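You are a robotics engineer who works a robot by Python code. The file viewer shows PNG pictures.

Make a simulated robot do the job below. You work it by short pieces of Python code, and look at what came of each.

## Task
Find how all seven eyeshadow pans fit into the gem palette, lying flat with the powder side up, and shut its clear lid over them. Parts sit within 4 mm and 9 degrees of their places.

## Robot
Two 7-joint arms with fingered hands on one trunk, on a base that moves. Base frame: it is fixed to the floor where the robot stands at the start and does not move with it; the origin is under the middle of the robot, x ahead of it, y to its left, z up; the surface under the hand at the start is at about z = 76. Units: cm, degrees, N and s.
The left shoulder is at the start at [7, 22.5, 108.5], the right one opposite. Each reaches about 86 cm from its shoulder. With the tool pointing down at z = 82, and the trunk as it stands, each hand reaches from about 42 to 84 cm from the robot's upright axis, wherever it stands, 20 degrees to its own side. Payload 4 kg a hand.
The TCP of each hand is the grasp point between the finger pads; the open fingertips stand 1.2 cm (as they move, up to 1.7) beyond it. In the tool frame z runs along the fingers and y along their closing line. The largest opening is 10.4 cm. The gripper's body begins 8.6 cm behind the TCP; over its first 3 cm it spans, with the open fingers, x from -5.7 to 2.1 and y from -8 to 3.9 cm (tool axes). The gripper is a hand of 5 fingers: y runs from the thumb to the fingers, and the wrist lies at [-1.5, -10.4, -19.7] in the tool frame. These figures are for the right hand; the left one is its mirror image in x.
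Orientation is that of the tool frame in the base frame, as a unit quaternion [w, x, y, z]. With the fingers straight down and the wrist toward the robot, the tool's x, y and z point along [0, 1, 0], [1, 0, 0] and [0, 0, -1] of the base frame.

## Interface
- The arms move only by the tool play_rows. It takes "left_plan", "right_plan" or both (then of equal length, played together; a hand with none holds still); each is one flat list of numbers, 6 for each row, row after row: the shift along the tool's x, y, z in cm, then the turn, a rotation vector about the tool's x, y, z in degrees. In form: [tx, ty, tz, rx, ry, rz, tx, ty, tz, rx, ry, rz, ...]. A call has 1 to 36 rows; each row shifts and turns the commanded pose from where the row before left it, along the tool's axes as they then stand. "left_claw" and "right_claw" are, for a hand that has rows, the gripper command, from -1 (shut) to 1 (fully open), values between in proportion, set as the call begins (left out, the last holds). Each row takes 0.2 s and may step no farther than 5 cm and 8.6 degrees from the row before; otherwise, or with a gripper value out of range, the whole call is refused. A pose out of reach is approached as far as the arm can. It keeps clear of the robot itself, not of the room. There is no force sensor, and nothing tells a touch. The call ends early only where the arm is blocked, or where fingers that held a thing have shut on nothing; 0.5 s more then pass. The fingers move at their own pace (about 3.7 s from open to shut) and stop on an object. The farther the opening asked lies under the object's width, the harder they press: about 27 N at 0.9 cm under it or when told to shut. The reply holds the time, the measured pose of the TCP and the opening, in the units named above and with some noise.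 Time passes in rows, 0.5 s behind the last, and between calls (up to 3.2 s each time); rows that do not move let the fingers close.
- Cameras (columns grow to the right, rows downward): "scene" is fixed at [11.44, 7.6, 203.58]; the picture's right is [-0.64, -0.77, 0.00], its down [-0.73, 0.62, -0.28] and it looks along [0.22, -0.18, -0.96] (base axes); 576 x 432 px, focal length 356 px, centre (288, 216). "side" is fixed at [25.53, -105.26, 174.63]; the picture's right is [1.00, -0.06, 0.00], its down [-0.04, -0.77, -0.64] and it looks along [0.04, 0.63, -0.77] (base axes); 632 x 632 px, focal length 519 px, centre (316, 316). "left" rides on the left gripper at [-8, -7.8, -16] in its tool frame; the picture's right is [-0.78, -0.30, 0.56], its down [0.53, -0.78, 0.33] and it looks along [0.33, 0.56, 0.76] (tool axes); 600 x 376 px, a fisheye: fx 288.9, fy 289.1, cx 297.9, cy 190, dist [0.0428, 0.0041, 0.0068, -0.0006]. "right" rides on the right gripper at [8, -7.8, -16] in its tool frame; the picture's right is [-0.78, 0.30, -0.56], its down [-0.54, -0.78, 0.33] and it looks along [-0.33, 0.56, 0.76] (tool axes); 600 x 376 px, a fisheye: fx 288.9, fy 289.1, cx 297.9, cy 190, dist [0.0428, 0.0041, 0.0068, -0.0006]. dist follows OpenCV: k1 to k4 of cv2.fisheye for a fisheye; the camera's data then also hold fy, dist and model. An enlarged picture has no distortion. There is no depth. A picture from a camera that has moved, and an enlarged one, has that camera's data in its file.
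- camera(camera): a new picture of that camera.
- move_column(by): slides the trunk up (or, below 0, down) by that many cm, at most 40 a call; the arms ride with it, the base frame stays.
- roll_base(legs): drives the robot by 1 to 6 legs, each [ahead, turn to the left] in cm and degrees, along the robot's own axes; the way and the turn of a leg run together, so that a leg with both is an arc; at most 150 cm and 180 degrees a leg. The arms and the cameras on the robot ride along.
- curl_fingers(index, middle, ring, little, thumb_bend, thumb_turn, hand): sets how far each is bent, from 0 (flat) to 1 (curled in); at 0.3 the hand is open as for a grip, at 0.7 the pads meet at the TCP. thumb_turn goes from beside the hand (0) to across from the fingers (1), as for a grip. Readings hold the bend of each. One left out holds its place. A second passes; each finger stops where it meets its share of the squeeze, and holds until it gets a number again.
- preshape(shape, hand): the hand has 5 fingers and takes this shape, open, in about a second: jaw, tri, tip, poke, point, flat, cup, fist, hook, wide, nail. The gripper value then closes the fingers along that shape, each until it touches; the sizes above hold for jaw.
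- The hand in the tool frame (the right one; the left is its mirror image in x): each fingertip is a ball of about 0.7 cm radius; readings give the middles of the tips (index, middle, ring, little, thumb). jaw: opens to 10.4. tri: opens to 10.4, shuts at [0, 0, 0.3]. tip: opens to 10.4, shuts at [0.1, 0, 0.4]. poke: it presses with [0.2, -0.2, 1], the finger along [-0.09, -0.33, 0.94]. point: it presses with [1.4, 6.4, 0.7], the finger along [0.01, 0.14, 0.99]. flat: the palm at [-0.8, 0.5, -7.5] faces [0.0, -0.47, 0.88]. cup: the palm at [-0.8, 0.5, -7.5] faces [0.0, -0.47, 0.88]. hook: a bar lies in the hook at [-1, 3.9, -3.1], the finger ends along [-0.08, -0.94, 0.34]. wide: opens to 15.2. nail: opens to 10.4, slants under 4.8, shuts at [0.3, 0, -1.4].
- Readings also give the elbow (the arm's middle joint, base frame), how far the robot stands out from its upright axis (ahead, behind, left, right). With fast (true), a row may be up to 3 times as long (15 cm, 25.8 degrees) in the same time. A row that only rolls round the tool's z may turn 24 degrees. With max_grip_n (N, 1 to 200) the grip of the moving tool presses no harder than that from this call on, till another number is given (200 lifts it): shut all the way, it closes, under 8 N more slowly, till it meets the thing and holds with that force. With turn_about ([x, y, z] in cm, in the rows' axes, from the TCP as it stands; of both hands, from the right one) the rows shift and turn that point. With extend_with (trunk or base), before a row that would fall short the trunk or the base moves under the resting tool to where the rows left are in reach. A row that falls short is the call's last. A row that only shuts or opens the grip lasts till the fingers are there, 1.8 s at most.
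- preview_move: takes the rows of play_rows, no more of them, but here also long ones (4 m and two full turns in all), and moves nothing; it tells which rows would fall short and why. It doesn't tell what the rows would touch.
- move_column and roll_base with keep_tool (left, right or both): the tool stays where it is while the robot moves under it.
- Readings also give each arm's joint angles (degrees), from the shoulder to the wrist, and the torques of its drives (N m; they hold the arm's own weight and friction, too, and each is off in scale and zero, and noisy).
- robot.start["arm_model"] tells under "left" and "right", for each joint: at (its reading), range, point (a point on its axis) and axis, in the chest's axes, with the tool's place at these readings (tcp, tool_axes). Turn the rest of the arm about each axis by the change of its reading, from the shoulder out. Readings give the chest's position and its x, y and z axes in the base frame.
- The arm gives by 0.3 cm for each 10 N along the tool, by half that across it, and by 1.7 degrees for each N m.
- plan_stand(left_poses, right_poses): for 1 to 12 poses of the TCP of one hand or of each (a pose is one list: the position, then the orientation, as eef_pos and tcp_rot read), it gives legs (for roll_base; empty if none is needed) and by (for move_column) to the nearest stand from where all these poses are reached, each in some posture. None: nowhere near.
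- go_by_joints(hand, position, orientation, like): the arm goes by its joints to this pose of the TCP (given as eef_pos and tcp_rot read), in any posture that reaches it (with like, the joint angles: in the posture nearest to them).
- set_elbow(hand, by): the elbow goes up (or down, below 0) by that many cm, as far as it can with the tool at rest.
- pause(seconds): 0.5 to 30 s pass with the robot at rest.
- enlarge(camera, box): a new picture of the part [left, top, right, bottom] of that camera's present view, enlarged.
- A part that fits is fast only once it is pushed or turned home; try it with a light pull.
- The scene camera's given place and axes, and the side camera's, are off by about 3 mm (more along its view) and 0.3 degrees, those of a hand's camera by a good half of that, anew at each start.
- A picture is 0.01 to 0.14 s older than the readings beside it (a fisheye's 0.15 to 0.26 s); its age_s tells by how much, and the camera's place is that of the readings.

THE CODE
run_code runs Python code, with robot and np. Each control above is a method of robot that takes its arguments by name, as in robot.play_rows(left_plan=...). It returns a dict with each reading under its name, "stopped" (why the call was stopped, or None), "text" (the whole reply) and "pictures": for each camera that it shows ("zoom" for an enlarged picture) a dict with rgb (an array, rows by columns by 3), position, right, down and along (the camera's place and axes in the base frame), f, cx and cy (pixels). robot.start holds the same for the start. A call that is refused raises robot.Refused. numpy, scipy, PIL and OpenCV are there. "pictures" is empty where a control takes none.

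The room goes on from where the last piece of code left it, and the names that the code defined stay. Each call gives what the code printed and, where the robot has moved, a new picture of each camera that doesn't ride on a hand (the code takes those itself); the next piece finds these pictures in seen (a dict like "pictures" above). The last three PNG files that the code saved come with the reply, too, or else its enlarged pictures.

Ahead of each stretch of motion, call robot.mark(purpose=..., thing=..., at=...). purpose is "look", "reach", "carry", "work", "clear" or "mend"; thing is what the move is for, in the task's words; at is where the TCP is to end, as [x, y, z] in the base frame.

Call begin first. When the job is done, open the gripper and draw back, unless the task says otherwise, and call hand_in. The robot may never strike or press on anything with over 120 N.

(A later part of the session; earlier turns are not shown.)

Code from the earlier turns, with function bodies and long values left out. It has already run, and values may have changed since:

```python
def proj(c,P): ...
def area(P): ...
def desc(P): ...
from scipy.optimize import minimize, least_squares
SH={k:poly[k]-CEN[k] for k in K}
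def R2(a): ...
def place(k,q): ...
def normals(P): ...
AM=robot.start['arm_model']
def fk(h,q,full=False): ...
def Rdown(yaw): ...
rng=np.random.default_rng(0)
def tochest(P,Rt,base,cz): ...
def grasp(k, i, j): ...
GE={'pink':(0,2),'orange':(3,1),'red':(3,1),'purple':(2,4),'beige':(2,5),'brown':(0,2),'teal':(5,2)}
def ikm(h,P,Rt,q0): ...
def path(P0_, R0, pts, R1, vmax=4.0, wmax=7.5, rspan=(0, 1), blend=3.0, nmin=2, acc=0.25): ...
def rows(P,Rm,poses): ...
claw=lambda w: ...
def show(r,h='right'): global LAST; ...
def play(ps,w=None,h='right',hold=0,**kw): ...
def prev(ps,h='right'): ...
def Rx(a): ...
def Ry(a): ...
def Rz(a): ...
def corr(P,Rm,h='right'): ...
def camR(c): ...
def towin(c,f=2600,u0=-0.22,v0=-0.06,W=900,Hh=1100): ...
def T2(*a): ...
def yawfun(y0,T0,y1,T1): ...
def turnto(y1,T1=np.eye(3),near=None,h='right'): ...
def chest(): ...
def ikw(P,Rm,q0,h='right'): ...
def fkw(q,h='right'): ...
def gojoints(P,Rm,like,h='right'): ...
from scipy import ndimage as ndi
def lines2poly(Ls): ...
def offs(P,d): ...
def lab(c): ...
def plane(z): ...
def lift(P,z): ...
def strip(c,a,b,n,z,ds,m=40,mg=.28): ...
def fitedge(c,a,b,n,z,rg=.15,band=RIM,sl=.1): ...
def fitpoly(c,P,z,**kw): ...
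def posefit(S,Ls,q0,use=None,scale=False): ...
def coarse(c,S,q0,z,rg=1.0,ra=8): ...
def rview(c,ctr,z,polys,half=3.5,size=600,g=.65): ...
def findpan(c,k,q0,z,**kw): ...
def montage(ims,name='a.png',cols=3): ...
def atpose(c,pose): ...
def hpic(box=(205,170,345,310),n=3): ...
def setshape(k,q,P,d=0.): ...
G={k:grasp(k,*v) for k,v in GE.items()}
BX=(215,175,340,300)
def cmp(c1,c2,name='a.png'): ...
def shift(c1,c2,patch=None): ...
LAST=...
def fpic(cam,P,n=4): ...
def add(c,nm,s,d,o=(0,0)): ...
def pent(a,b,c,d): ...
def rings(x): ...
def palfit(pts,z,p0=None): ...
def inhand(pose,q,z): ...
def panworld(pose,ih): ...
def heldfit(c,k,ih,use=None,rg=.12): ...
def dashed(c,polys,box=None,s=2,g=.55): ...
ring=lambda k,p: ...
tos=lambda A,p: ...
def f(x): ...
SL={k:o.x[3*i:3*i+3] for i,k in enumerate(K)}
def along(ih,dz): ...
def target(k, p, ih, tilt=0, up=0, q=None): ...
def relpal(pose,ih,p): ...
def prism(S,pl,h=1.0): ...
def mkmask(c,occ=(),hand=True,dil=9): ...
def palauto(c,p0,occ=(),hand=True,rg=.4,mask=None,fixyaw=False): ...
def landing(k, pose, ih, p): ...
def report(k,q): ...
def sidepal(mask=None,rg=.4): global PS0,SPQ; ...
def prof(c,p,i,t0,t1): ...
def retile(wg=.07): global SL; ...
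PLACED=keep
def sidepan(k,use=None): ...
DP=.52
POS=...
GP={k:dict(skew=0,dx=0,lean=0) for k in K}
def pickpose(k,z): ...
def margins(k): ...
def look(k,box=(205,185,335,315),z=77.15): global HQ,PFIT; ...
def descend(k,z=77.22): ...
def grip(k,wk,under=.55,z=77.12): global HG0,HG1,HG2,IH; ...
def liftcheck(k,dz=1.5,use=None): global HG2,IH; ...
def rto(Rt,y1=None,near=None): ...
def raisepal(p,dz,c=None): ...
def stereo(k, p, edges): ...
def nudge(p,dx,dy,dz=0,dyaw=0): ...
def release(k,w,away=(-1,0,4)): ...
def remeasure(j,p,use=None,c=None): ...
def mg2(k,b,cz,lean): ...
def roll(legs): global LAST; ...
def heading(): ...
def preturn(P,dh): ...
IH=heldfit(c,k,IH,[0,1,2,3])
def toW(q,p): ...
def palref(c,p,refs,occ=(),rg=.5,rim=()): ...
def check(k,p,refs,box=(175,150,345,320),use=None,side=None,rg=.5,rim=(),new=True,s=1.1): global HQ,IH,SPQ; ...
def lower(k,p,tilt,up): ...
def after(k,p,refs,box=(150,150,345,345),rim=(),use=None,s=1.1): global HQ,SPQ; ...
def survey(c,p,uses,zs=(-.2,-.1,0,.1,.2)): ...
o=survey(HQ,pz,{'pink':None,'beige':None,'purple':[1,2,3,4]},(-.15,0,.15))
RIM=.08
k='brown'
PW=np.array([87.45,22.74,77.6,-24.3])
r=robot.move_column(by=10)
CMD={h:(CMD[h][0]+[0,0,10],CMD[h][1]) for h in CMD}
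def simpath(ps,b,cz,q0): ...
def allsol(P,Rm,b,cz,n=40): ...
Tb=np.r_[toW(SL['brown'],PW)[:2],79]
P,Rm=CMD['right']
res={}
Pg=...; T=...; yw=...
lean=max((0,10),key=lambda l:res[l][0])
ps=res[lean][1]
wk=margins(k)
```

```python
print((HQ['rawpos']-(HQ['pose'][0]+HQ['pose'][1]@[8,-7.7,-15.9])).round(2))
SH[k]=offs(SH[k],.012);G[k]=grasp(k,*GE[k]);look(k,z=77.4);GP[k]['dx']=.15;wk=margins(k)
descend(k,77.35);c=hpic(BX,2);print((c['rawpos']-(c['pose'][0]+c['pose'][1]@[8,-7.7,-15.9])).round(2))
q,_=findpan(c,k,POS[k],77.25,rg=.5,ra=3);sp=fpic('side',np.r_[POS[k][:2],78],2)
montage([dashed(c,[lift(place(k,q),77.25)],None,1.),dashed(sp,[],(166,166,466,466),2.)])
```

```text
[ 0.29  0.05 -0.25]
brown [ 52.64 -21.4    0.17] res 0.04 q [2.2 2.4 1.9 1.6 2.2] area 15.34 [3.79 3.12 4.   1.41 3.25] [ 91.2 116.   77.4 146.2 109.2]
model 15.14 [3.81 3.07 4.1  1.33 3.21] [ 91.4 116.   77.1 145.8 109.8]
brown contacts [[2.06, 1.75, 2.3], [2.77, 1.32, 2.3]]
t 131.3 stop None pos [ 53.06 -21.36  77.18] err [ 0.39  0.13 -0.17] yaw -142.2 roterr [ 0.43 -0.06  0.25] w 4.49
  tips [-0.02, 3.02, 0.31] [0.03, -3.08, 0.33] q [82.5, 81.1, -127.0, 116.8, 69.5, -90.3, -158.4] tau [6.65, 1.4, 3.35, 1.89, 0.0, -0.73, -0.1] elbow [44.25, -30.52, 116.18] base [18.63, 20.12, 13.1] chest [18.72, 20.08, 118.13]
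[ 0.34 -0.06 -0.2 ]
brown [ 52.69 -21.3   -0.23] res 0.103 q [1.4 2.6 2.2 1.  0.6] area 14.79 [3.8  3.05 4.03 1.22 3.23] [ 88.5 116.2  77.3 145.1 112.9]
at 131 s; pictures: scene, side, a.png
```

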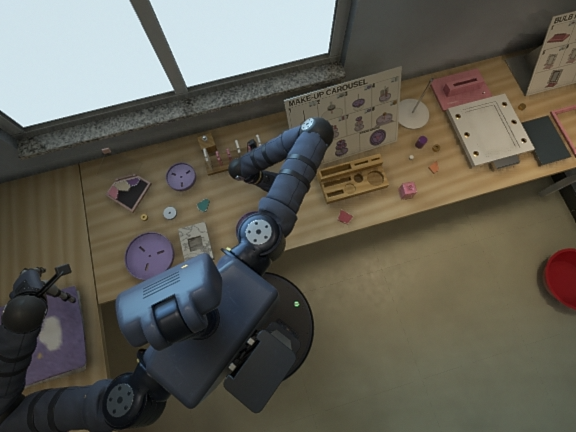

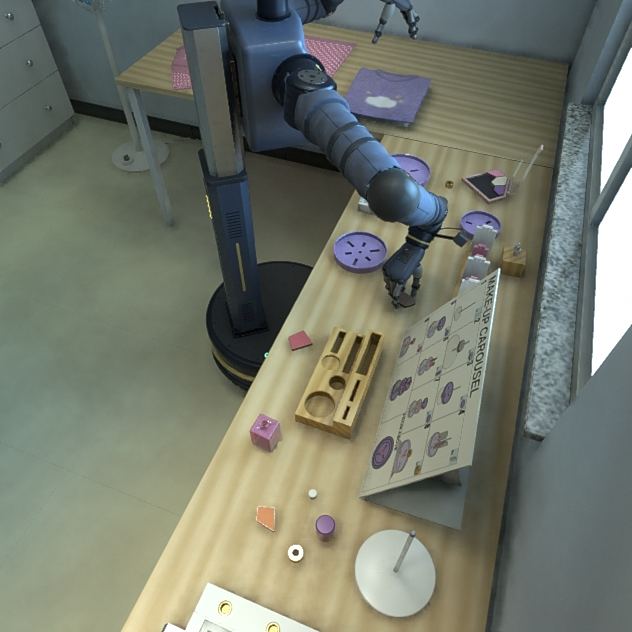

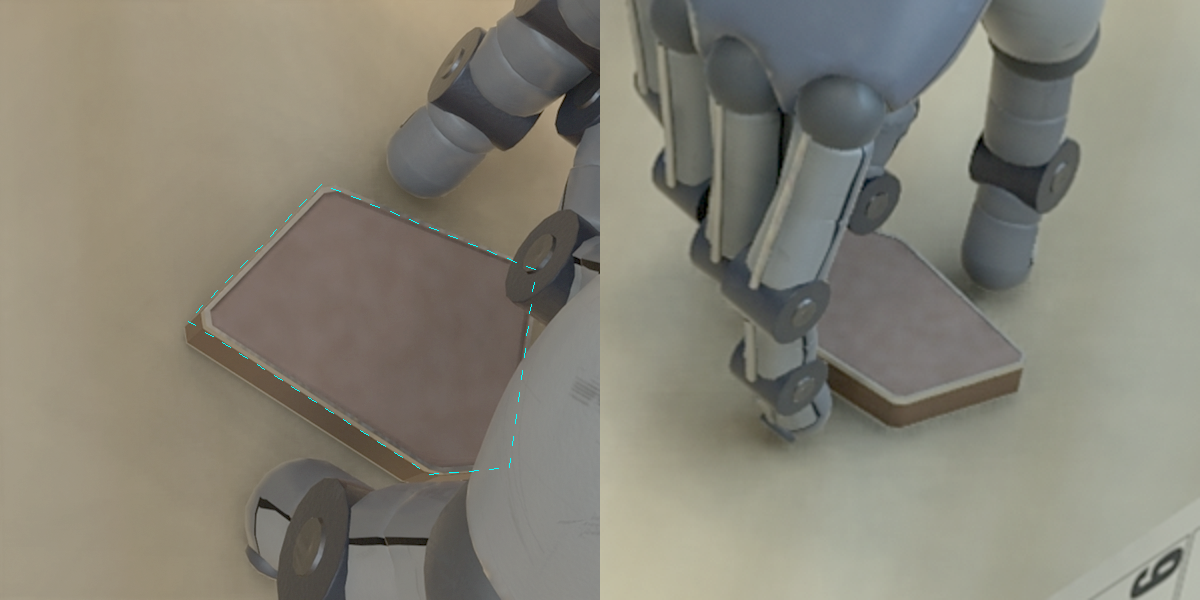

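```python
def rebase(d):
    global PW
    d=np.array(d,float);CMD['right']=(CMD['right'][0]+d,CMD['right'][1])
rebase([.35,.05,-.19]);POS[k][:2]+=[.35,.05];PW=PW+[.18,.15,.05,0]
def visfit(c,S,pl,q,rgs=(.15,.05),minlen=.8):
    m=mkmask(c,(),dil=9)
    for r_ in rgs:
        A=S@R2(q[2]).T+q[:2];E=[]
        for i in range(len(A)):
            a,b=A[i],A[(i+1)%len(A)];t=np.linspace(0,1,60);uv=proj(c,lift(a+(b-a)*t[:,None],pl))
            ok=(uv>8).all(1)&(uv<np.array(m.shape[::-1])-8).all(1);ok[ok]=m[uv[ok,1].astype(int),uv[ok,0].astype(int)]==0
            lb,nl=ndi.label(ok)
            for l in range(1,nl+1):
                tt=t[lb==l]
                if (tt[-1]-tt[0])*np.linalg.norm(b-a)<minlen: continue
                a2,b2,v=fitedge(c,a+(b-a)*tt[0],a+(b-a)*tt[-1],normals(A)[i],pl,rg=r_,band=RIM,sl=.06)
                if v>.9: E.append((i,np.array([.8*a2+.2*b2,.2*a2+.8*b2])))
        def f(x): B=S@R2(x[2]).T+x[:2];n=normals(B);return np.concatenate([(X-B[i])@n[i] for i,X in E])
        o=least_squares(f,q,loss='soft_l1',f_scale=.02);q=o.x
    return q,[(e[0],round(float(r.mean()),2)) for e,r in zip(E,o.fun.reshape(-1,2))]
# tighter silhouette: index, middle knuckle, thenar and thumb
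HS=np.array([(372,205),(385,150),(430,50),(490,0),(520,-200),(1500,-200),(1500,1500),(600,1500),(480,700),(300,640),(245,560),(262,440),(310,405),(365,430),(465,440),(480,390),(535,325),(505,300),(510,250),(555,205),(560,160),(500,165),(440,215),(410,225)])
HS=(HS-[c['cx'],c['cy']])/c['f']
def heldfit(c,k,ih,use=None,rg=.15):
    q,res=visfit(c,SH[k],panworld(c['pose'],ih),np.zeros(3),(rg,.05));print('held',q.round(3),res)
    return (ih[0]+ih[1]@[q[0],q[1],0],ih[1]@Rz(q[2]))
def grip(k,wk,under=.55,z=77.1):
    global IH,HG0,HG1
    HG0=hpic(BX,2);q,res=visfit(HG0,SH[k],z,coarse(HG0,SH[k],POS[k],z,.4,1));print('seen off',(q-POS[k]).round(2),res)
    if np.linalg.norm((q-POS[k])[:2])>.35: dashed(HG0,[lift(place(k,q),z)],None,1.3).save('a.png');raise RuntimeError('off')
    POS[k]=q;play([CMD['right']],w=wk-under,hold=3,max_grip_n=4);print(LAST['right_bend'])
    HG1=hpic(BX,2);q,res=visfit(HG1,SH[k],z,q,(.25,.05));print(res);IH=inhand(HG1['pose'],q,z)
grip(k,wk,.55)
robot.mark(purpose='carry',thing='brown eyeshadow pan',at=[86.3,26,78.9])
liftcheck(k);montage([dashed(c_,[lift(SH[k],panworld(c_['pose'],IH))],None,1.) for c_ in (HG1,HG2)])
```

```text
seen off [0.   0.11 0.43] [(0, 0.01), (1, -0.0), (2, 0.01)]
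t 132.9 stop None pos [ 53.08 -21.35  77.17] err [0.06 0.09 0.01] yaw -142.2 roterr [ 0.43 -0.06  0.25] w 3.11
  tips [-0.03, 2.08, 0.4] [0.09, -2.4, 0.3] q [82.5, 81.0, -127.0, 116.8, 69.5, -90.3, -158.4] tau [6.27, 0.96, 3.29, 1.72, 0.03, -0.78, -0.02] elbow [44.25, -30.52, 116.18] base [18.63, 20.12, 13.1] chest [18.73, 20.07, 118.13]
[0.59, 0.97, 0.98, 0.99, 0.57, 1.0]
[(0, 0.01), (1, -0.0), (2, 0.01)]
t 134.1 stop None pos [ 53.21 -21.41  78.73] err [0.19 0.03 0.07] yaw -142.2 roterr [ 0.43 -0.06  0.25] w 3.11
  tips [-0.03, 2.08, 0.4] [0.01, -2.3, 0.27] q [83.9, 83.0, -125.8, 118.7, 69.8, -93.0, -159.2] tau [6.75, 1.16, 3.84, 1.87, 0.03, -0.95, -0.02] elbow [43.4, -31.1, 116.4] base [18.63, 20.12, 13.1] chest [18.73, 20.07, 118.13]
held [ 0.     0.011 -0.159] [(0, 0.01), (1, -0.0), (2, 0.01)]
at 134 s; pictures: scene, side, a.png
```

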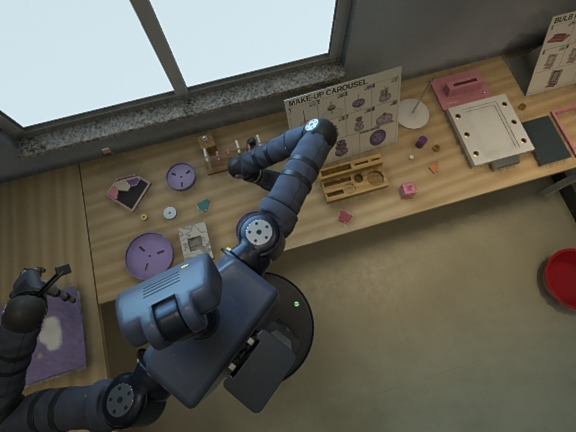

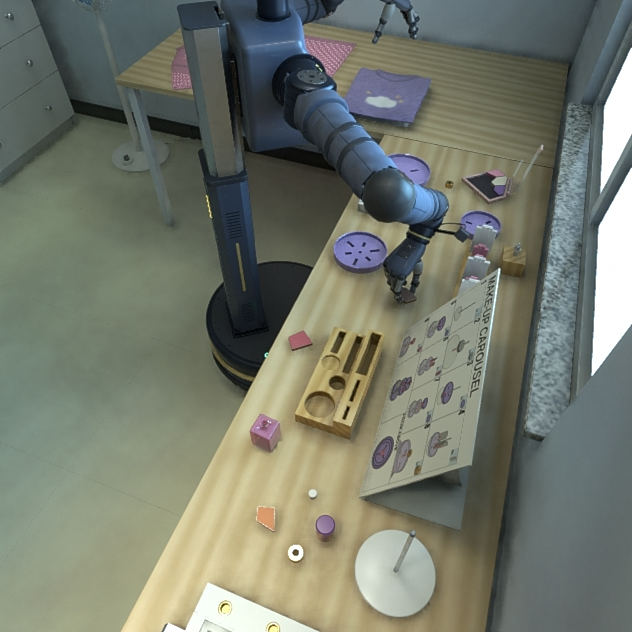

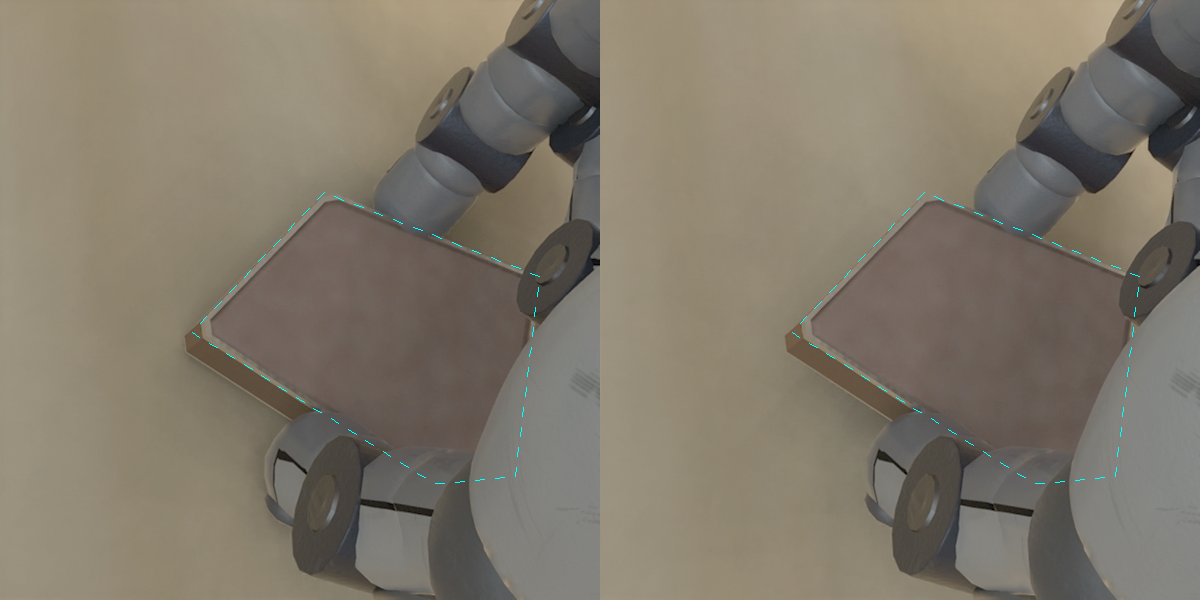

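```python
retile(.07);Pt,Rt=target(k,PW,IH,-10,2.0)
P,Rm=CMD['right'];ps=path(P,Rm,[P+[1,2.5,2.6],[62,-1,81.5],[72,18,81.5],Pt+[-3,-1,.6],Pt],rto(Rt,38,218),vmax=2.0,wmax=6.3,blend=6,rspan=(0.02,.93),acc=.14)
if prev(ps):
    play(ps,max_grip_n=4)
    RF={'pink':None};p1=check(k,PW,RF,(175,130,365,320),side=[],rg=.8)
```

```text
gap 0.118 std 0.021
37 every row is in reach
t 141.7 stop None pos [85.91 26.68 80.82] err [-0.15  0.39  0.29] yaw 37.2 roterr [ 0.15 -0.08  0.01] w 3.16
  tips [-0.03, 2.08, 0.4] [0.01, -2.3, 0.27] q [95.7, 18.5, -144.4, 74.1, 152.5, 7.4, -18.3] tau [19.49, -0.34, 3.98, -2.13, -0.16, 0.96, -0.02] elbow [63.63, -2.18, 119.44] base [18.63, 20.12, 13.1] chest [18.74, 20.12, 118.12]
t 142.3 stop None pos [86.13 26.57 80.81] err [-0.1   0.23  0.31] yaw 37.2 roterr [ 0.15 -0.08  0.01] w 3.16
  tips [-0.03, 2.08, 0.4] [0.01, -2.3, 0.27] q [95.7, 18.6, -144.3, 73.9, 152.5, 7.2, -18.4] tau [18.71, -0.66, 4.37, -2.63, -0.25, 0.77, -0.05] elbow [63.51, -2.2, 119.55] base [18.63, 20.12, 13.1] chest [18.74, 20.09, 118.12]
held [-0.064 -0.01  -0.017] [(0, 0.0), (1, -0.0), (2, 0.0)]
pal [ 87.29  22.73  77.65 -24.3 ] [('pin2', 0.0)]
brown off target [0.3  0.32] -0.0 ['beige', 'pink', 'wall4', 'red', 'teal'] [[-0.06, -0.11], [-0.27, -0.27], [0.0, 0.0], [0.56, 0.56], [0.47, 0.42]]
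heights [2.63 2.56 2.06 1.98 2.08]
at 142 s; pictures: scene, side, a.png
```

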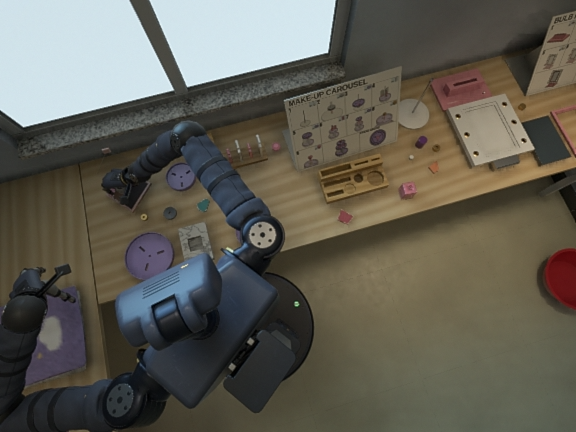

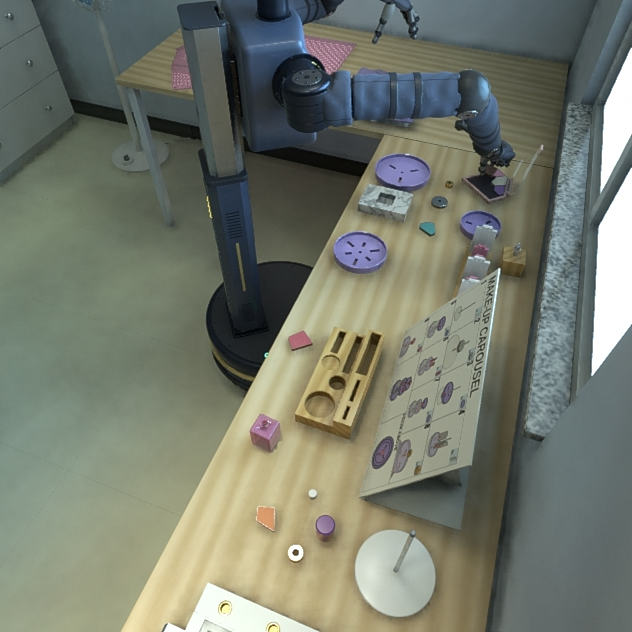

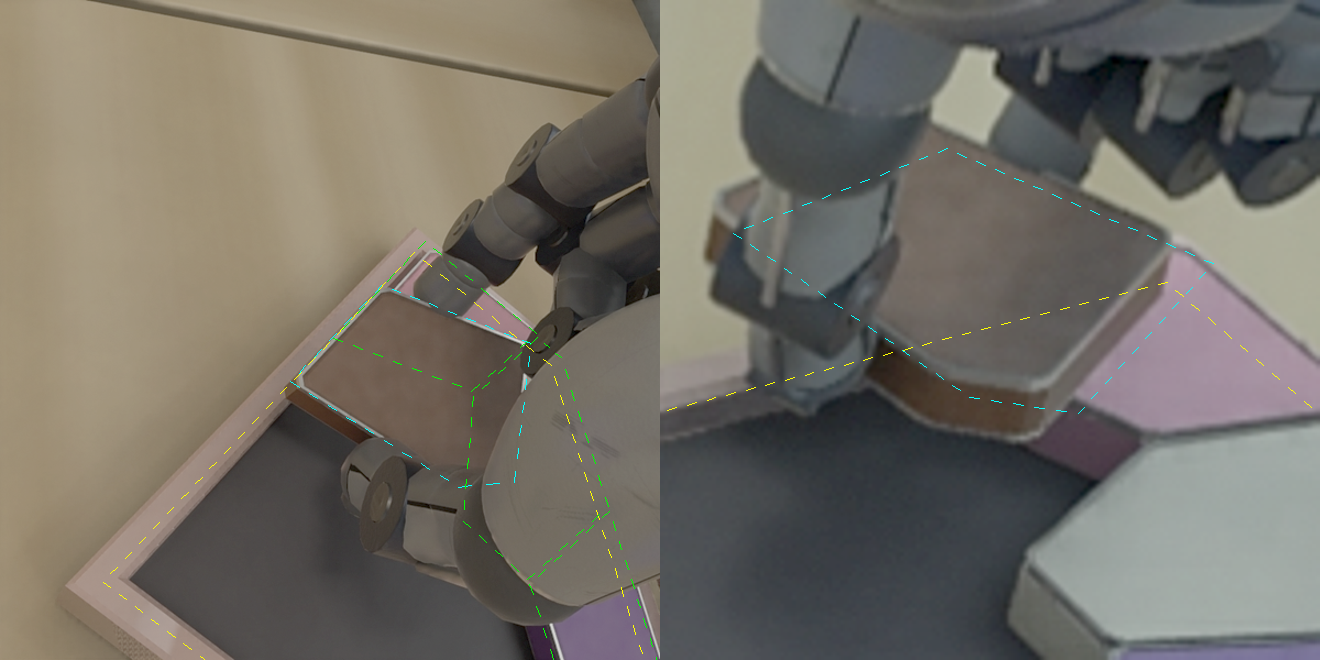

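```python
_palref=palref
def palref(c,p,refs,occ=(),rg=.5,rim=()):
    if refs: return _palref(c,p,refs,occ,rg,rim)
    for r_ in (rg,.05): p=palauto(c,p,list(occ)+[prism(place(j,toW(qq,p)),p[2]+1-DP,.5) for j,qq in PLACED.items()],rg=r_)
    return p
BB=(175,140,365,330);SE=[(4,0,1),(3,0,1),(0,0,.5)]
p1=check(k,np.array([87.6,22.5,77.33,-24.3]),None,BB,side=SE,rg=.6)
```

```text
held [-0.002 -0.001 -0.024] [(0, 0.0), (1, -0.0), (2, 0.0)]
pal [ 87.8   22.63  77.33 -24.09] shift [0.18 0.12 0.21] score 1.81 600
pal [ 87.8   22.63  77.33 -24.1 ] shift [ 0.  0. -0.] score 1.81 621
brown off target [-0.19  0.21] -0.2 ['beige', 'pink', 'wall4', 'red', 'teal'] [[0.36, 0.33], [0.03, 0.02], [-0.24, -0.26], [0.2, 0.18], [0.37, 0.32]]
heights [2.95 2.88 2.38 2.3  2.4 ]
stereo dz [(np.float64(0.03), np.float64(-14.9)), (np.float64(0.19), np.float64(-13.6)), (np.float64(-0.11), np.float64(11.0))]
at 142 s; pictures: a.png
```

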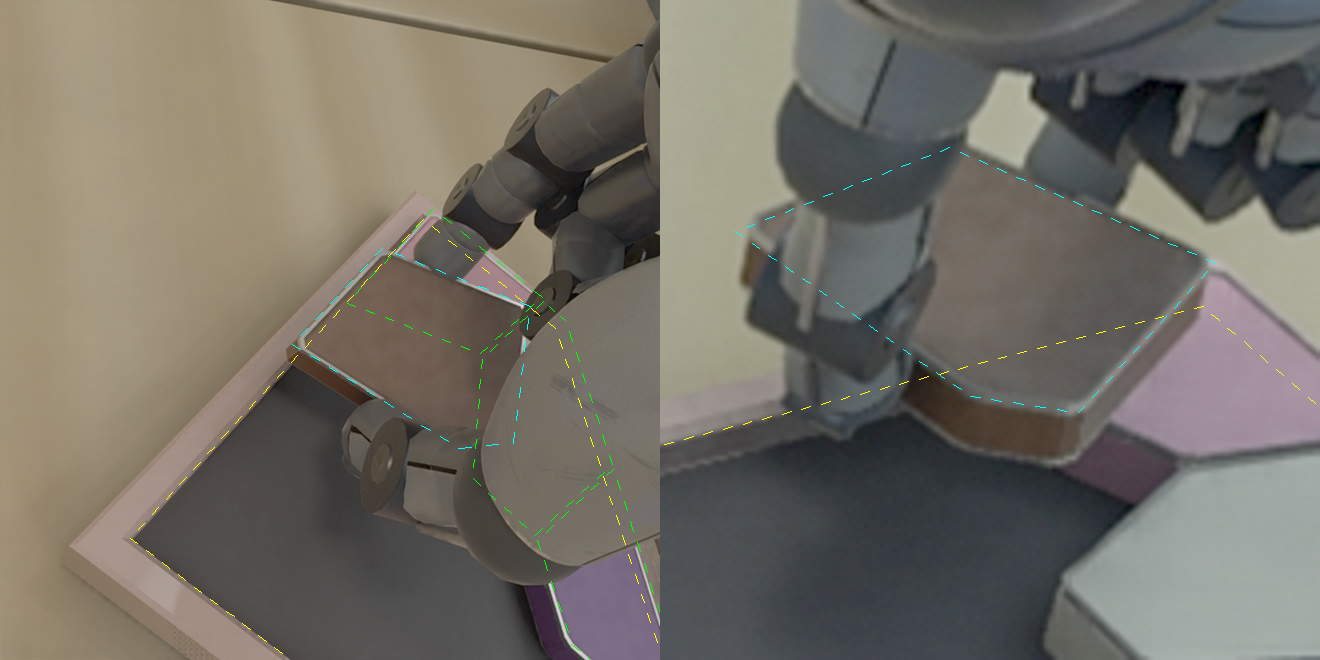

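```python
lower(k,p1,-10,1.15)
p2=check(k,p1,None,BB,side=SE,rg=.3)
q,_=landing(k,HQ['pose'],IH,p2)
if np.linalg.norm(q[:2]-SL[k][:2])<.2:
    lower(k,p2,-10,.5);p3=check(k,p2,None,BB,side=SE,rg=.3)
```

```text
to [86.32 26.07 79.32]
t 143.3 stop None pos [86.19 26.33 79.54] err [-0.13  0.26  0.22] yaw 37.2 roterr [ 0.15 -0.08 -0.24] w 3.16
  tips [-0.03, 2.08, 0.4] [0.01, -2.3, 0.27] q [93.3, 19.0, -142.7, 72.0, 150.9, 6.8, -18.7] tau [19.22, -0.87, 4.45, -2.48, -0.19, 0.93, -0.02] elbow [63.79, -2.69, 118.54] base [18.63, 20.12, 13.1] chest [18.74, 20.09, 118.12]
held [0.003 0.    0.008] [(0, 0.0), (1, -0.0), (2, 0.0)]
pal [ 87.73  22.61  77.33 -23.88] shift [-0.09 -0.04  0.21] score 1.83 682
pal [ 87.73  22.61  77.33 -23.88] shift [-0. -0.  0.] score 1.84 676
brown off target [0.06 0.06] -0.2 ['beige', 'pink', 'wall4', 'red', 'teal'] [[0.07, 0.03], [0.07, 0.06], [0.04, 0.03], [0.22, 0.2], [0.21, 0.16]]
heights [1.77 1.7  1.2  1.11 1.22]
stereo dz [(np.float64(0.05), np.float64(-15.2)), (np.float64(0.33), np.float64(-13.1)), (np.float64(-0.04), np.float64(10.4))]
to [86.24 26.04 78.67]
t 144.0 stop None pos [86.21 26.21 78.87] err [-0.03  0.17  0.2 ] yaw 37.7 roterr [ 0.18 -0.03 -0.02] w 3.16
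  tips [-0.03, 2.08, 0.4] [0.01, -2.3, 0.27] q [91.9, 19.6, -141.3, 71.1, 149.5, 6.2, -19.1] tau [18.87, -0.03, 4.5, -2.38, -0.22, 0.84, -0.05] elbow [63.19, -2.93, 117.55] base [18.63, 20.12, 13.1] chest [18.74, 20.09, 118.12]
held [-0.002 -0.001 -0.024] [(0, 0.0), (1, -0.0), (2, 0.0)]
pal [ 87.67  22.65  77.33 -24.15] shift [-0.04  0.06 -0.27] score 1.79 699
pal [ 87.67  22.65  77.33 -24.15] shift [ 0. -0.  0.] score 1.79 703
brown off target [ 0.06 -0.02] 0.2 ['beige', 'pink', 'wall4', 'red', 'teal'] [[0.06, -0.01], [0.13, 0.15], [0.1, 0.11], [0.13, 0.15], [0.13, 0.09]]
heights [1.12 1.05 0.55 0.47 0.57]
stereo dz [(np.float64(0.02), np.float64(-15.3)), (np.float64(-0.04), np.float64(-12.8)), (np.float64(-0.15), np.float64(10.0))]
at 144 s; pictures: scene, side, a.png
```

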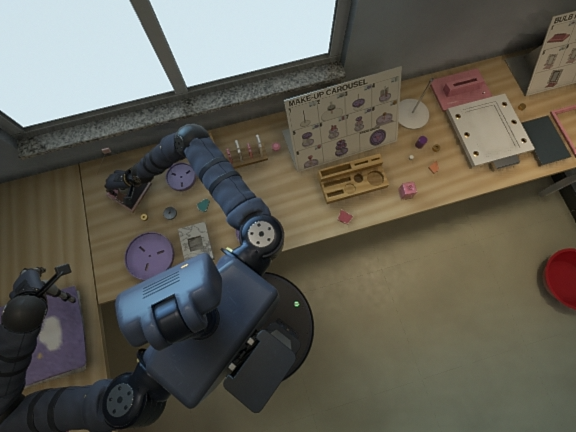

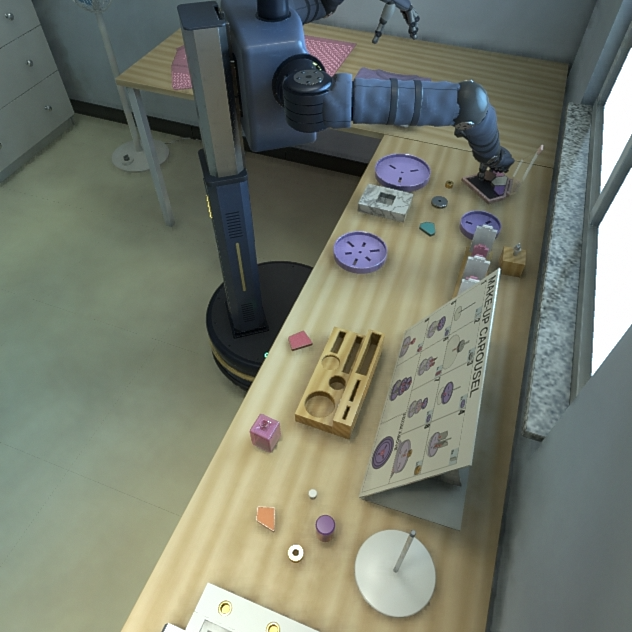

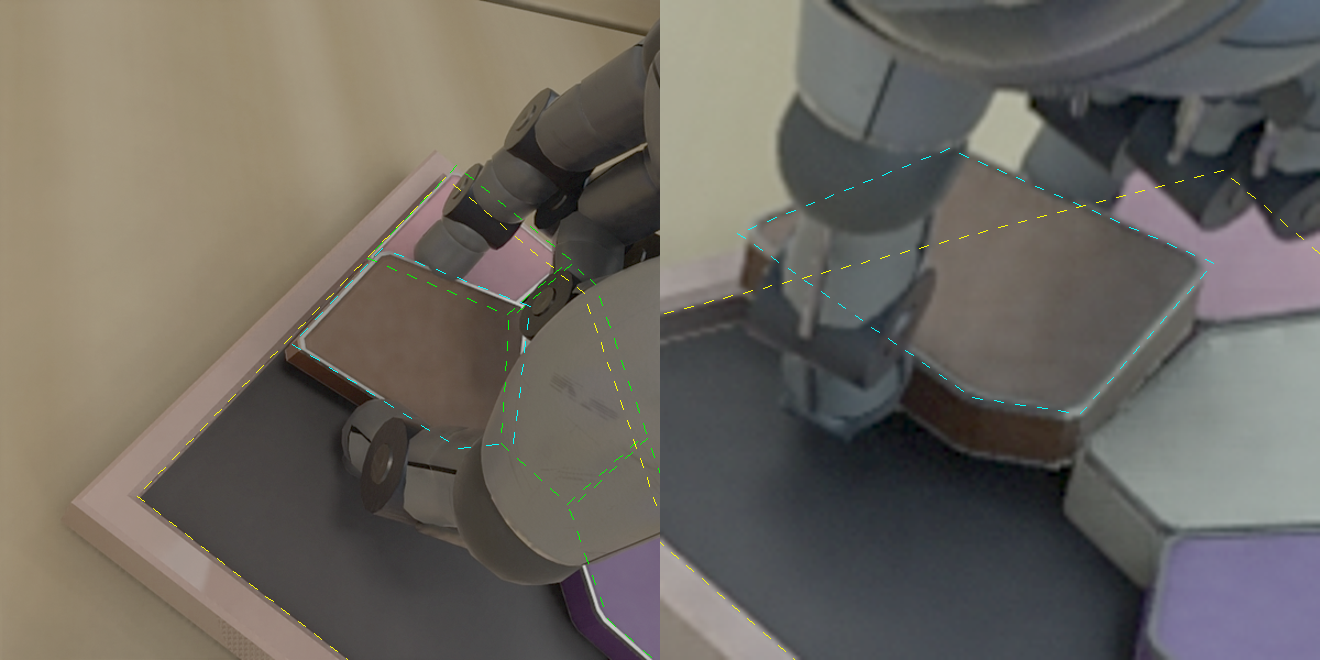

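```python
nudge(p3,.0,.11,-.03);p3=check(k,p3,None,BB,rg=.2)
q,_=landing(k,HQ['pose'],IH,p3)
if np.linalg.norm(q[:2]-SL[k][:2]-[.04,.06])<.1:
    release(k,3.9,(-1,.6,4));p4=after(k,p3,None,(170,150,370,350),use=[0,1,2,4])
```

```text
t 144.6 stop None pos [86.18 26.31 78.91] err [-0.1   0.17  0.27] yaw 37.7 roterr [ 0.18 -0.03 -0.02] w 3.16
  tips [-0.03, 2.08, 0.4] [0.01, -2.3, 0.27] q [91.8, 19.3, -141.4, 71.0, 149.6, 6.3, -19.0] tau [18.64, 0.15, 4.37, -1.91, -0.22, 0.93, -0.06] elbow [63.51, -2.87, 117.86] base [18.63, 20.12, 13.1] chest [18.74, 20.1, 118.12]
held [0.003 0.    0.008] [(0, 0.0), (1, -0.0), (2, 0.0)]
pal [ 87.73  22.63  77.33 -24.16] shift [ 0.06 -0.02 -0.01] score 1.85 678
pal [ 87.73  22.63  77.33 -24.16] shift [0. 0. 0.] score 1.83 652
brown off target [-0.    0.08] 0.3 ['beige', 'pink', 'wall4', 'red', 'teal'] [[0.15, 0.09], [0.06, 0.08], [-0.03, -0.01], [0.18, 0.19], [0.23, 0.19]]
heights [1.09 1.02 0.52 0.43 0.54]
t 147.5 stop None pos [85.03 26.78 82.9 ] err [-0.25  0.04  0.26] yaw 37.7 roterr [ 0.18 -0.03 -0.02] w 3.86
  tips [-0.06, 2.64, 0.41] [-0.02, -2.69, 0.32] q [100.4, 17.9, -147.1, 78.5, 153.6, 8.4, -16.5] tau [18.93, -1.36, 3.63, -2.39, -0.09, 0.82, 0.02] elbow [63.34, -2.37, 122.22] base [18.63, 20.12, 13.1] chest [18.74, 20.08, 118.13]
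pal [ 87.79  22.76  77.33 -24.06] shift [0.05 0.12 0.1 ] score 1.96 828
pal [ 87.79  22.76  77.33 -24.06] shift [ 0. -0. -0.] score 1.97 845
brown [ 86.54  25.9  180.42] res 0.075 q [3.6 2.9 1.5 0.3 1.2] area 15.08 [3.79 3.08 4.13 1.34 3.09] [ 91.4 116.   77.1 139.8 115.8]
brown off target [ 0.09 -0.07] 0.1 ['beige', 'pink', 'wall4', 'red', 'teal'] [[0.01, -0.05], [0.17, 0.18], [0.15, 0.15], [0.11, 0.12], [0.08, 0.04]]
at 148 s; pictures: scene, side, a.png
```

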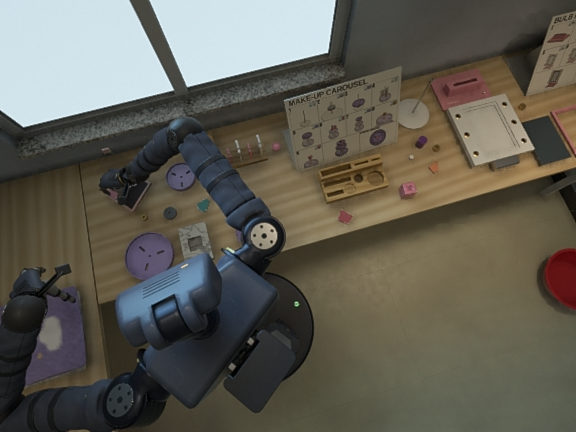

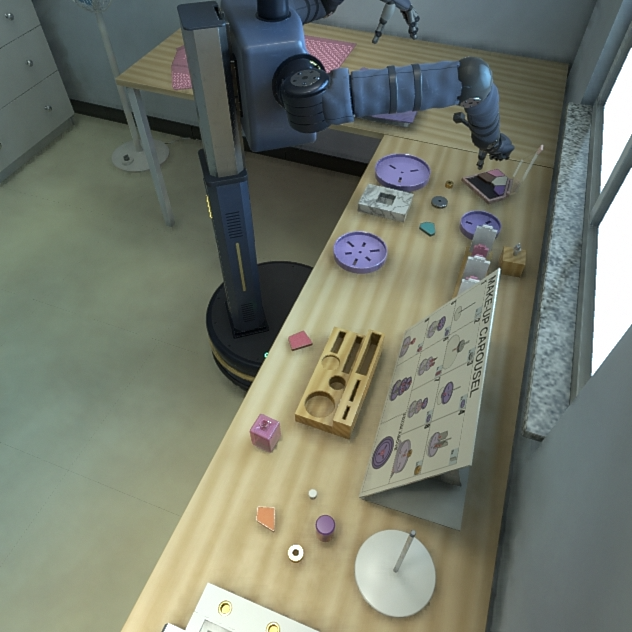

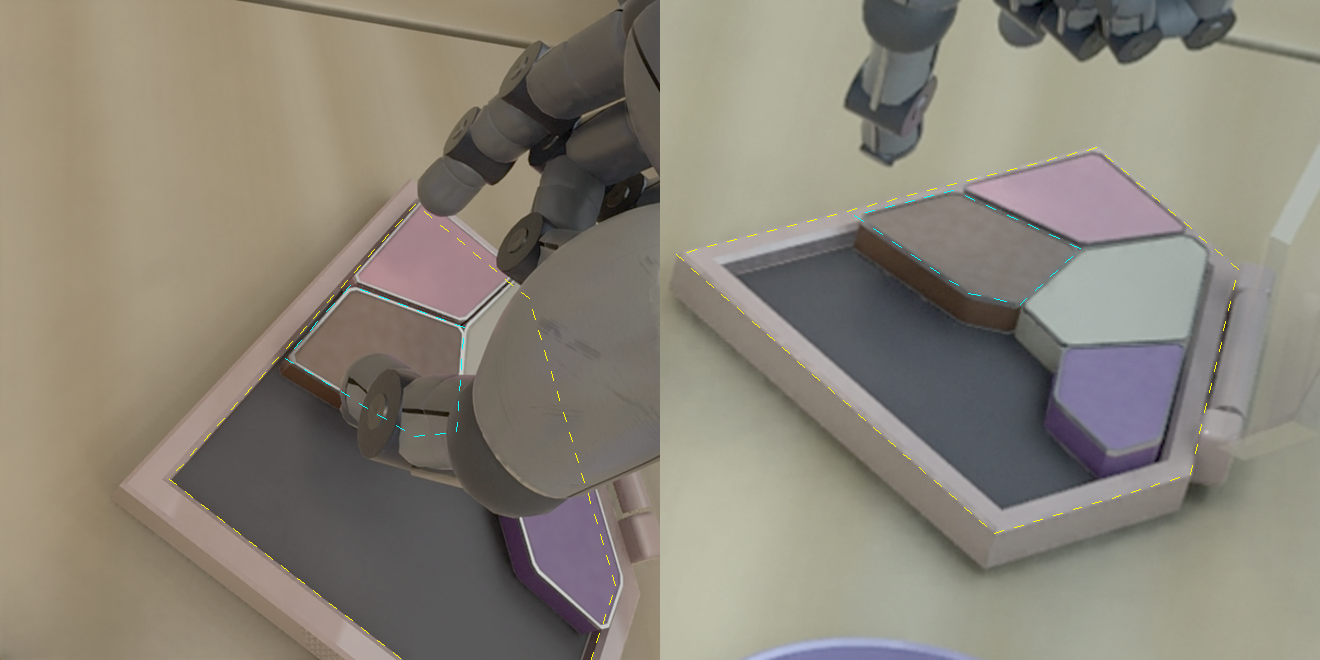

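```python
retile(.06)
rebase([-.15,.15,.25]);PW=np.array([87.62,22.82,77.58,-24.1])
k='red';GP[k]=dict(skew=0,dx=0,lean=0);POS[k]=np.array([26.3,-32.45,-.3]);SH[k]=offs(SH[k],.01);G[k]=grasp(k,*GE[k]);wk=margins(k);Pg,yw,T=pickpose(k,80.3);dh=-36-heading()
robot.mark(purpose='reach',thing='red eyeshadow pan',at=[float(Pg[0]),float(Pg[1]),77.2])
Pc=preturn([35,-27.5,85],dh);P,Rm=CMD['right'];print(Pc)
ps=path(P,Rm,[Pc],turnto(yw-dh-25,T),vmax=3.5,rspan=(.1,1),wmax=8.2,acc=.2)
if prev(ps):
    play(ps,w=wk+1.2);roll([[0,dh]])
    ps=path(*CMD['right'],[Pg+[1,.5,2.5],Pg],turnto(yw,T),vmax=2.5,rspan=(0,.9))
    if prev(ps): play(ps,hold=1);look(k);print((HQ['rawpos']-(HQ['pose'][0]+HQ['pose'][1]@[8,-7.7,-15.9])).round(2))
```

```text
gap 0.115 std 0.019
red contacts [[1.98, 2.15, 2.58], [2.72, 2.49, 2.59]]
[65.28237344  1.05234974 85.        ]
16 every row is in reach
t 151.2 stop None pos [65.23  0.74 84.82] err [-0.05 -0.31 -0.18] yaw 134.2 roterr [ 0.38 -0.17 -0.03] w 5.07
  tips [0.01, 3.29, 0.4] [-0.02, -3.38, 0.3] q [87.4, 64.6, -110.7, 96.5, 126.7, -71.0, -103.6] tau [12.05, -0.66, 5.69, 0.22, 0.75, -0.28, 0.04] elbow [52.31, -25.2, 116.52] base [18.63, 20.12, 13.1] chest [18.82, 20.06, 117.91]
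t 153.9 stop None pos [ 35.49 -27.47  84.93] err [-0.1  -0.25 -0.07] yaw 86.0 roterr [ 0.22 -0.32  0.  ] w 5.07
  tips [0.01, 3.29, 0.4] [-0.02, -3.38, 0.3] q [87.4, 64.5, -110.6, 96.4, 126.7, -71.1, -103.5] tau [12.58, -0.27, 5.41, 0.62, 0.59, -0.21, 0.01] elbow [7.81, -35.32, 116.34] base [18.63, 20.06, -35.4] chest [18.83, 20.1, 117.91]
7 every row is in reach
t 155.9 stop None pos [ 26.14 -32.65  80.14] err [-0.13 -0.27 -0.16] yaw 109.9 roterr [ 0.21 -0.45 -0.41] w 5.07
  tips [0.01, 3.29, 0.4] [-0.02, -3.38, 0.3] q [83.0, 68.2, -113.9, 90.1, 118.8, -82.9, -132.9] tau [10.62, 0.34, 5.06, 0.36, 0.57, -0.61, -0.04] elbow [5.38, -34.83, 115.47] base [18.63, 20.06, -35.4] chest [18.8, 20.06, 117.95]
red [ 26.41 -32.34   0.14] res 0.069 q [2.8 1.4 2.  2. ] area 18.97 [3.81 5.26 4.35 4.14] [102.5  84.3  79.9  93.3]
model 18.47 [3.7  5.21 4.3  4.13] [102.7  84.9  79.5  92.9]
[-0.29 -0.36 -0.3 ]
at 156 s; pictures: scene, side, a.png
```

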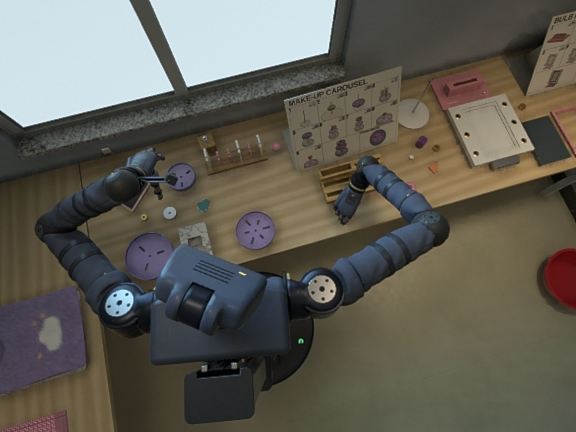

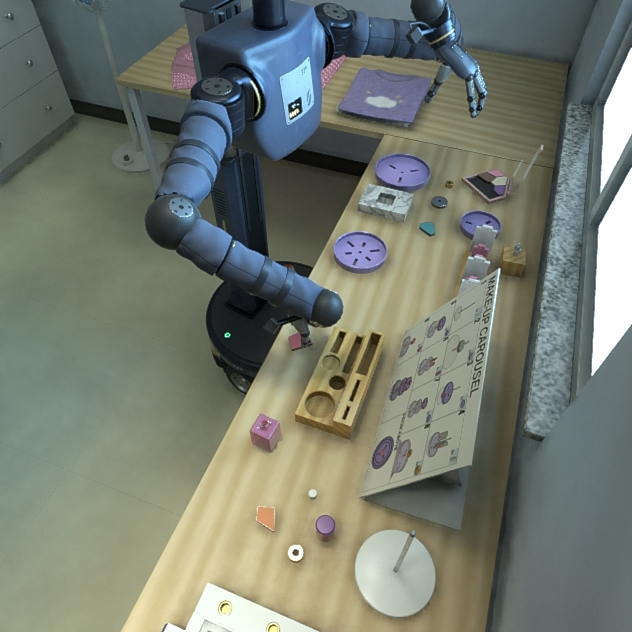

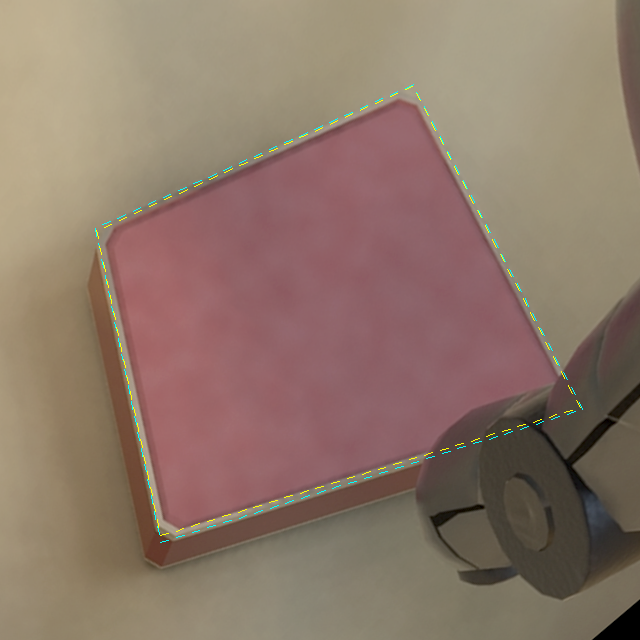

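```python
rebase([-.15,-.28,-.18]);look(k)
Ls,v=fitpoly(HQ,place(k,POS[k]),77.15,rg=.04,sl=.08);Pn=lines2poly(Ls);print(area(Pn),desc(Pn))
if abs(area(Pn)-18.5)<.3: setshape(k,POS[k],Pn);G[k]=grasp(k,*GE[k])
wk=margins(k);descend(k,77.18)
if abs(LAST['right_eef_pos'][2]-77.18)<.15:
    grip(k,wk,.55)
    robot.mark(purpose='carry',thing='red eyeshadow pan',at=[82.7,24.7,79.0])
    liftcheck(k);montage([dashed(c_,[lift(SH[k],panworld(c_['pose'],IH))],None,.8) for c_ in (HG1,HG2)])
```

```text
red [ 26.23 -32.74   0.26] res 0.04 q [2.9 1.4 1.9 2. ] area 18.68 [3.77 5.21 4.35 4.1 ] [102.4  84.9  79.2  93.4]
model 18.47 [3.7  5.21 4.3  4.13] [102.7  84.9  79.5  92.9]
18.679498461672836 (array([3.77, 5.21, 4.34, 4.1 ]), array([102.5,  84.7,  79.5,  93.3]))
red contacts [[1.97, 2.13, 2.61], [2.71, 2.5, 2.62]]
t 157.2 stop None pos [ 26.38 -32.63  77.19] err [0.18 0.04 0.01] yaw 110.6 roterr [ 0.21 -0.46 -0.07] w 5.07
  tips [0.01, 3.29, 0.4] [-0.02, -3.38, 0.3] q [79.0, 65.5, -113.9, 86.7, 118.7, -80.1, -135.3] tau [11.1, 1.11, 4.65, 0.39, 0.38, -0.43, -0.04] elbow [6.79, -34.67, 114.0] base [18.63, 20.06, -35.4] chest [18.79, 20.05, 117.95]
seen off [-0.09 -0.04 -0.44] [(0, 0.0), (1, -0.01), (3, -0.0), (3, -0.01)]
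t 159.1 stop None pos [ 26.38 -32.64  77.21] err [0.18 0.03 0.03] yaw 110.6 roterr [ 0.1  -0.48 -0.07] w 3.63
  tips [0.0, 2.3, 0.47] [-0.02, -2.84, 0.26] q [79.0, 65.5, -113.9, 86.7, 118.6, -80.0, -135.3] tau [11.15, 1.37, 4.44, 0.59, 0.5, -0.5, 0.0] elbow [6.79, -34.67, 114.0] base [18.63, 20.06, -35.4] chest [18.79, 20.06, 117.95]
[0.57, 0.98, 1.0, 1.0, 0.55, 1.0]
[(0, -0.0), (1, 0.01), (3, -0.0), (3, 0.01)]
t 160.4 stop None pos [ 26.27 -32.47  78.71] err [0.07 0.2  0.03] yaw 110.6 roterr [ 0.21 -0.46 -0.07] w 3.63
  tips [0.0, 2.3, 0.47] [-0.02, -2.84, 0.26] q [80.4, 67.0, -113.1, 88.6, 118.3, -81.8, -134.0] tau [11.4, 1.39, 4.88, 0.61, 0.53, -0.63, -0.01] elbow [6.27, -34.94, 114.94] base [18.63, 20.06, -35.4] chest [18.79, 20.05, 117.95]
held [-0.001 -0.008  0.101] [(0, -0.0), (1, 0.01), (3, 0.0), (3, 0.01)]
at 160 s; pictures: scene, side, a.png
```

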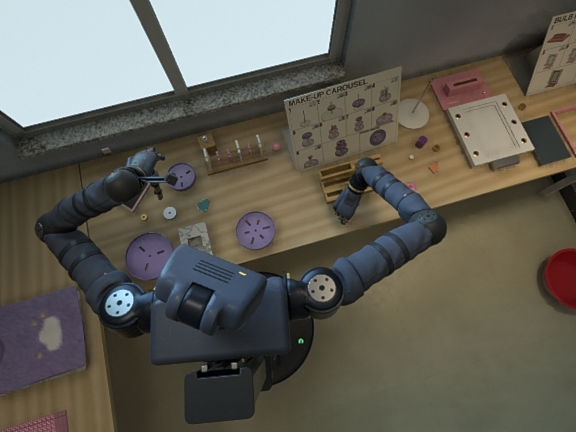

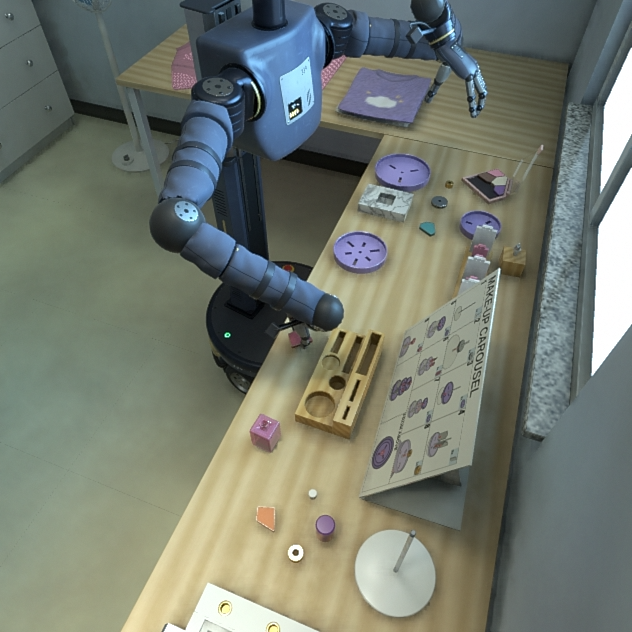

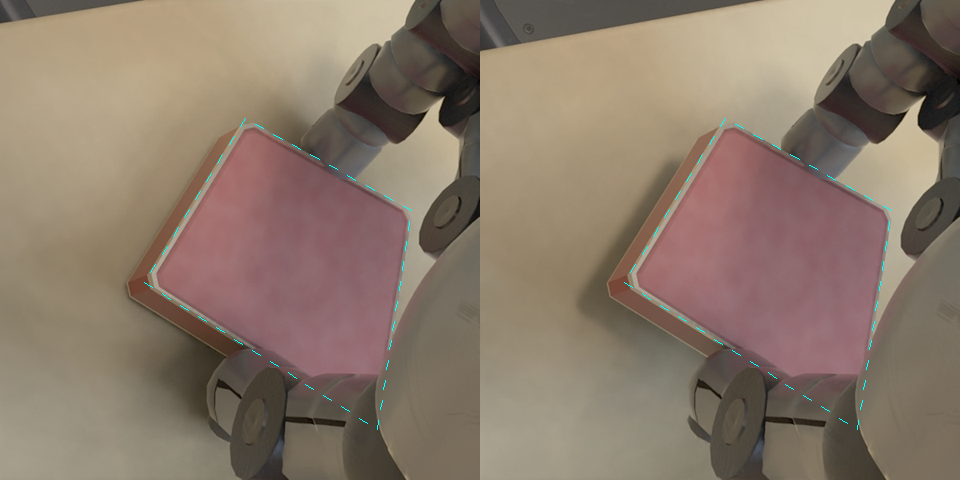

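```python
P,Rm=CMD['right'];ps=path(P,Rm,[P+[0.3,.8,3.4],[37,-23,82]],turnto(75,T),vmax=1.8,wmax=5,blend=3,rspan=(.2,1))
def sync():
    c=hpic(BX,1);e1=np.array(LAST['right_eef_pos'])-CMD['right'][0];e2=c['rawpos']-(c['pose'][0]+c['pose'][1]@[8,-7.7,-15.9]);rebase(.65*e1+.35*e2);print('sync',e1.round(2),e2.round(2))
if prev(ps):
    play(ps,max_grip_n=4);roll([[0,52]]);sync()
    retile(.06);Pt,Rt=target(k,PW,IH,-5,2.0)
    P,Rm=CMD['right'];ps=path(P,Rm,[Pt+[-3,-2,1],Pt],rto(Rt),vmax=1.9,wmax=6,blend=3,rspan=(0.0,.9),acc=.2)
    if prev(ps):
        play(ps,hold=1,max_grip_n=4);sync();SE=[(2,0,1),(3,0,.5)];BB=(175,120,375,320);p1=check(k,PW,None,BB,side=SE,rg=.6)
```

```text
13 every row is in reach
t 163.3 stop None pos [ 37.15 -22.96  82.21] err [0.15 0.04 0.21] yaw 74.8 roterr [ 0.64 -0.44 -0.18] w 3.63
  tips [0.02, 2.37, 0.41] [-0.06, -2.68, 0.28] q [84.3, 64.0, -112.2, 103.3, 124.2, -56.5, -90.8] tau [11.4, 0.7, 5.89, 1.31, 0.73, 0.12, -0.06] elbow [7.82, -35.16, 115.58] base [18.63, 20.06, -35.4] chest [18.73, 20.09, 117.85]
t 166.1 stop None pos [63.97  7.74 82.16] err [-0.06 -0.05  0.16] yaw 127.1 roterr [0.48 0.13 0.24] w 3.63
  tips [0.02, 2.37, 0.41] [-0.06, -2.68, 0.28] q [84.1, 63.9, -112.1, 103.4, 123.8, -56.6, -90.8] tau [12.06, 0.68, 5.52, 1.19, 0.7, 0.01, -0.06] elbow [55.25, -22.56, 115.5] base [18.91, 20.09, 16.4] chest [18.86, 20.04, 117.98]
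sync [-0.06 -0.05  0.16] [-0.13 -0.06  0.02]
gap 0.102 std 0.022
23 every row is in reach
t 171.0 stop None pos [82.73 24.82 80.47] err [-0.16  0.11  0.14] yaw 26.8 roterr [0.18 0.09 0.2 ] w 3.63
  tips [0.02, 2.37, 0.41] [-0.06, -2.68, 0.28] q [72.5, 36.9, -98.5, 90.2, 33.3, -47.2, 69.2] tau [16.37, 0.32, 6.55, 1.54, -0.74, 0.44, -0.01] elbow [62.05, -9.48, 109.19] base [18.91, 20.09, 16.4] chest [18.67, 20.16, 117.9]
sync [-0.16  0.11  0.14] [-0.2   0.11  0.09]
held [-0.012  0.022 -0.597] [(0, -0.0), (1, 0.0), (3, -0.0), (3, 0.01)]
pal [ 87.72  22.73  77.58 -24.33] shift [ 0.12 -0.08 -0.23] score 1.98 839
pal [ 87.72  22.73  77.58 -24.34] shift [ 0.  0. -0.] score 1.99 834
red off target [-0.32  0.07] -0.4 ['wall4', 'wall0', 'teal', 'brown'] [[-0.19, -0.2], [-0.1, -0.15], [0.42, 0.42], [0.18, 0.23]]
heights [2.46 2.14 2.11 2.48]
stereo dz [(np.float64(0.09), np.float64(-20.5)), (np.float64(-0.15), np.float64(10.0))]
at 171 s; pictures: scene, side, a.png
```

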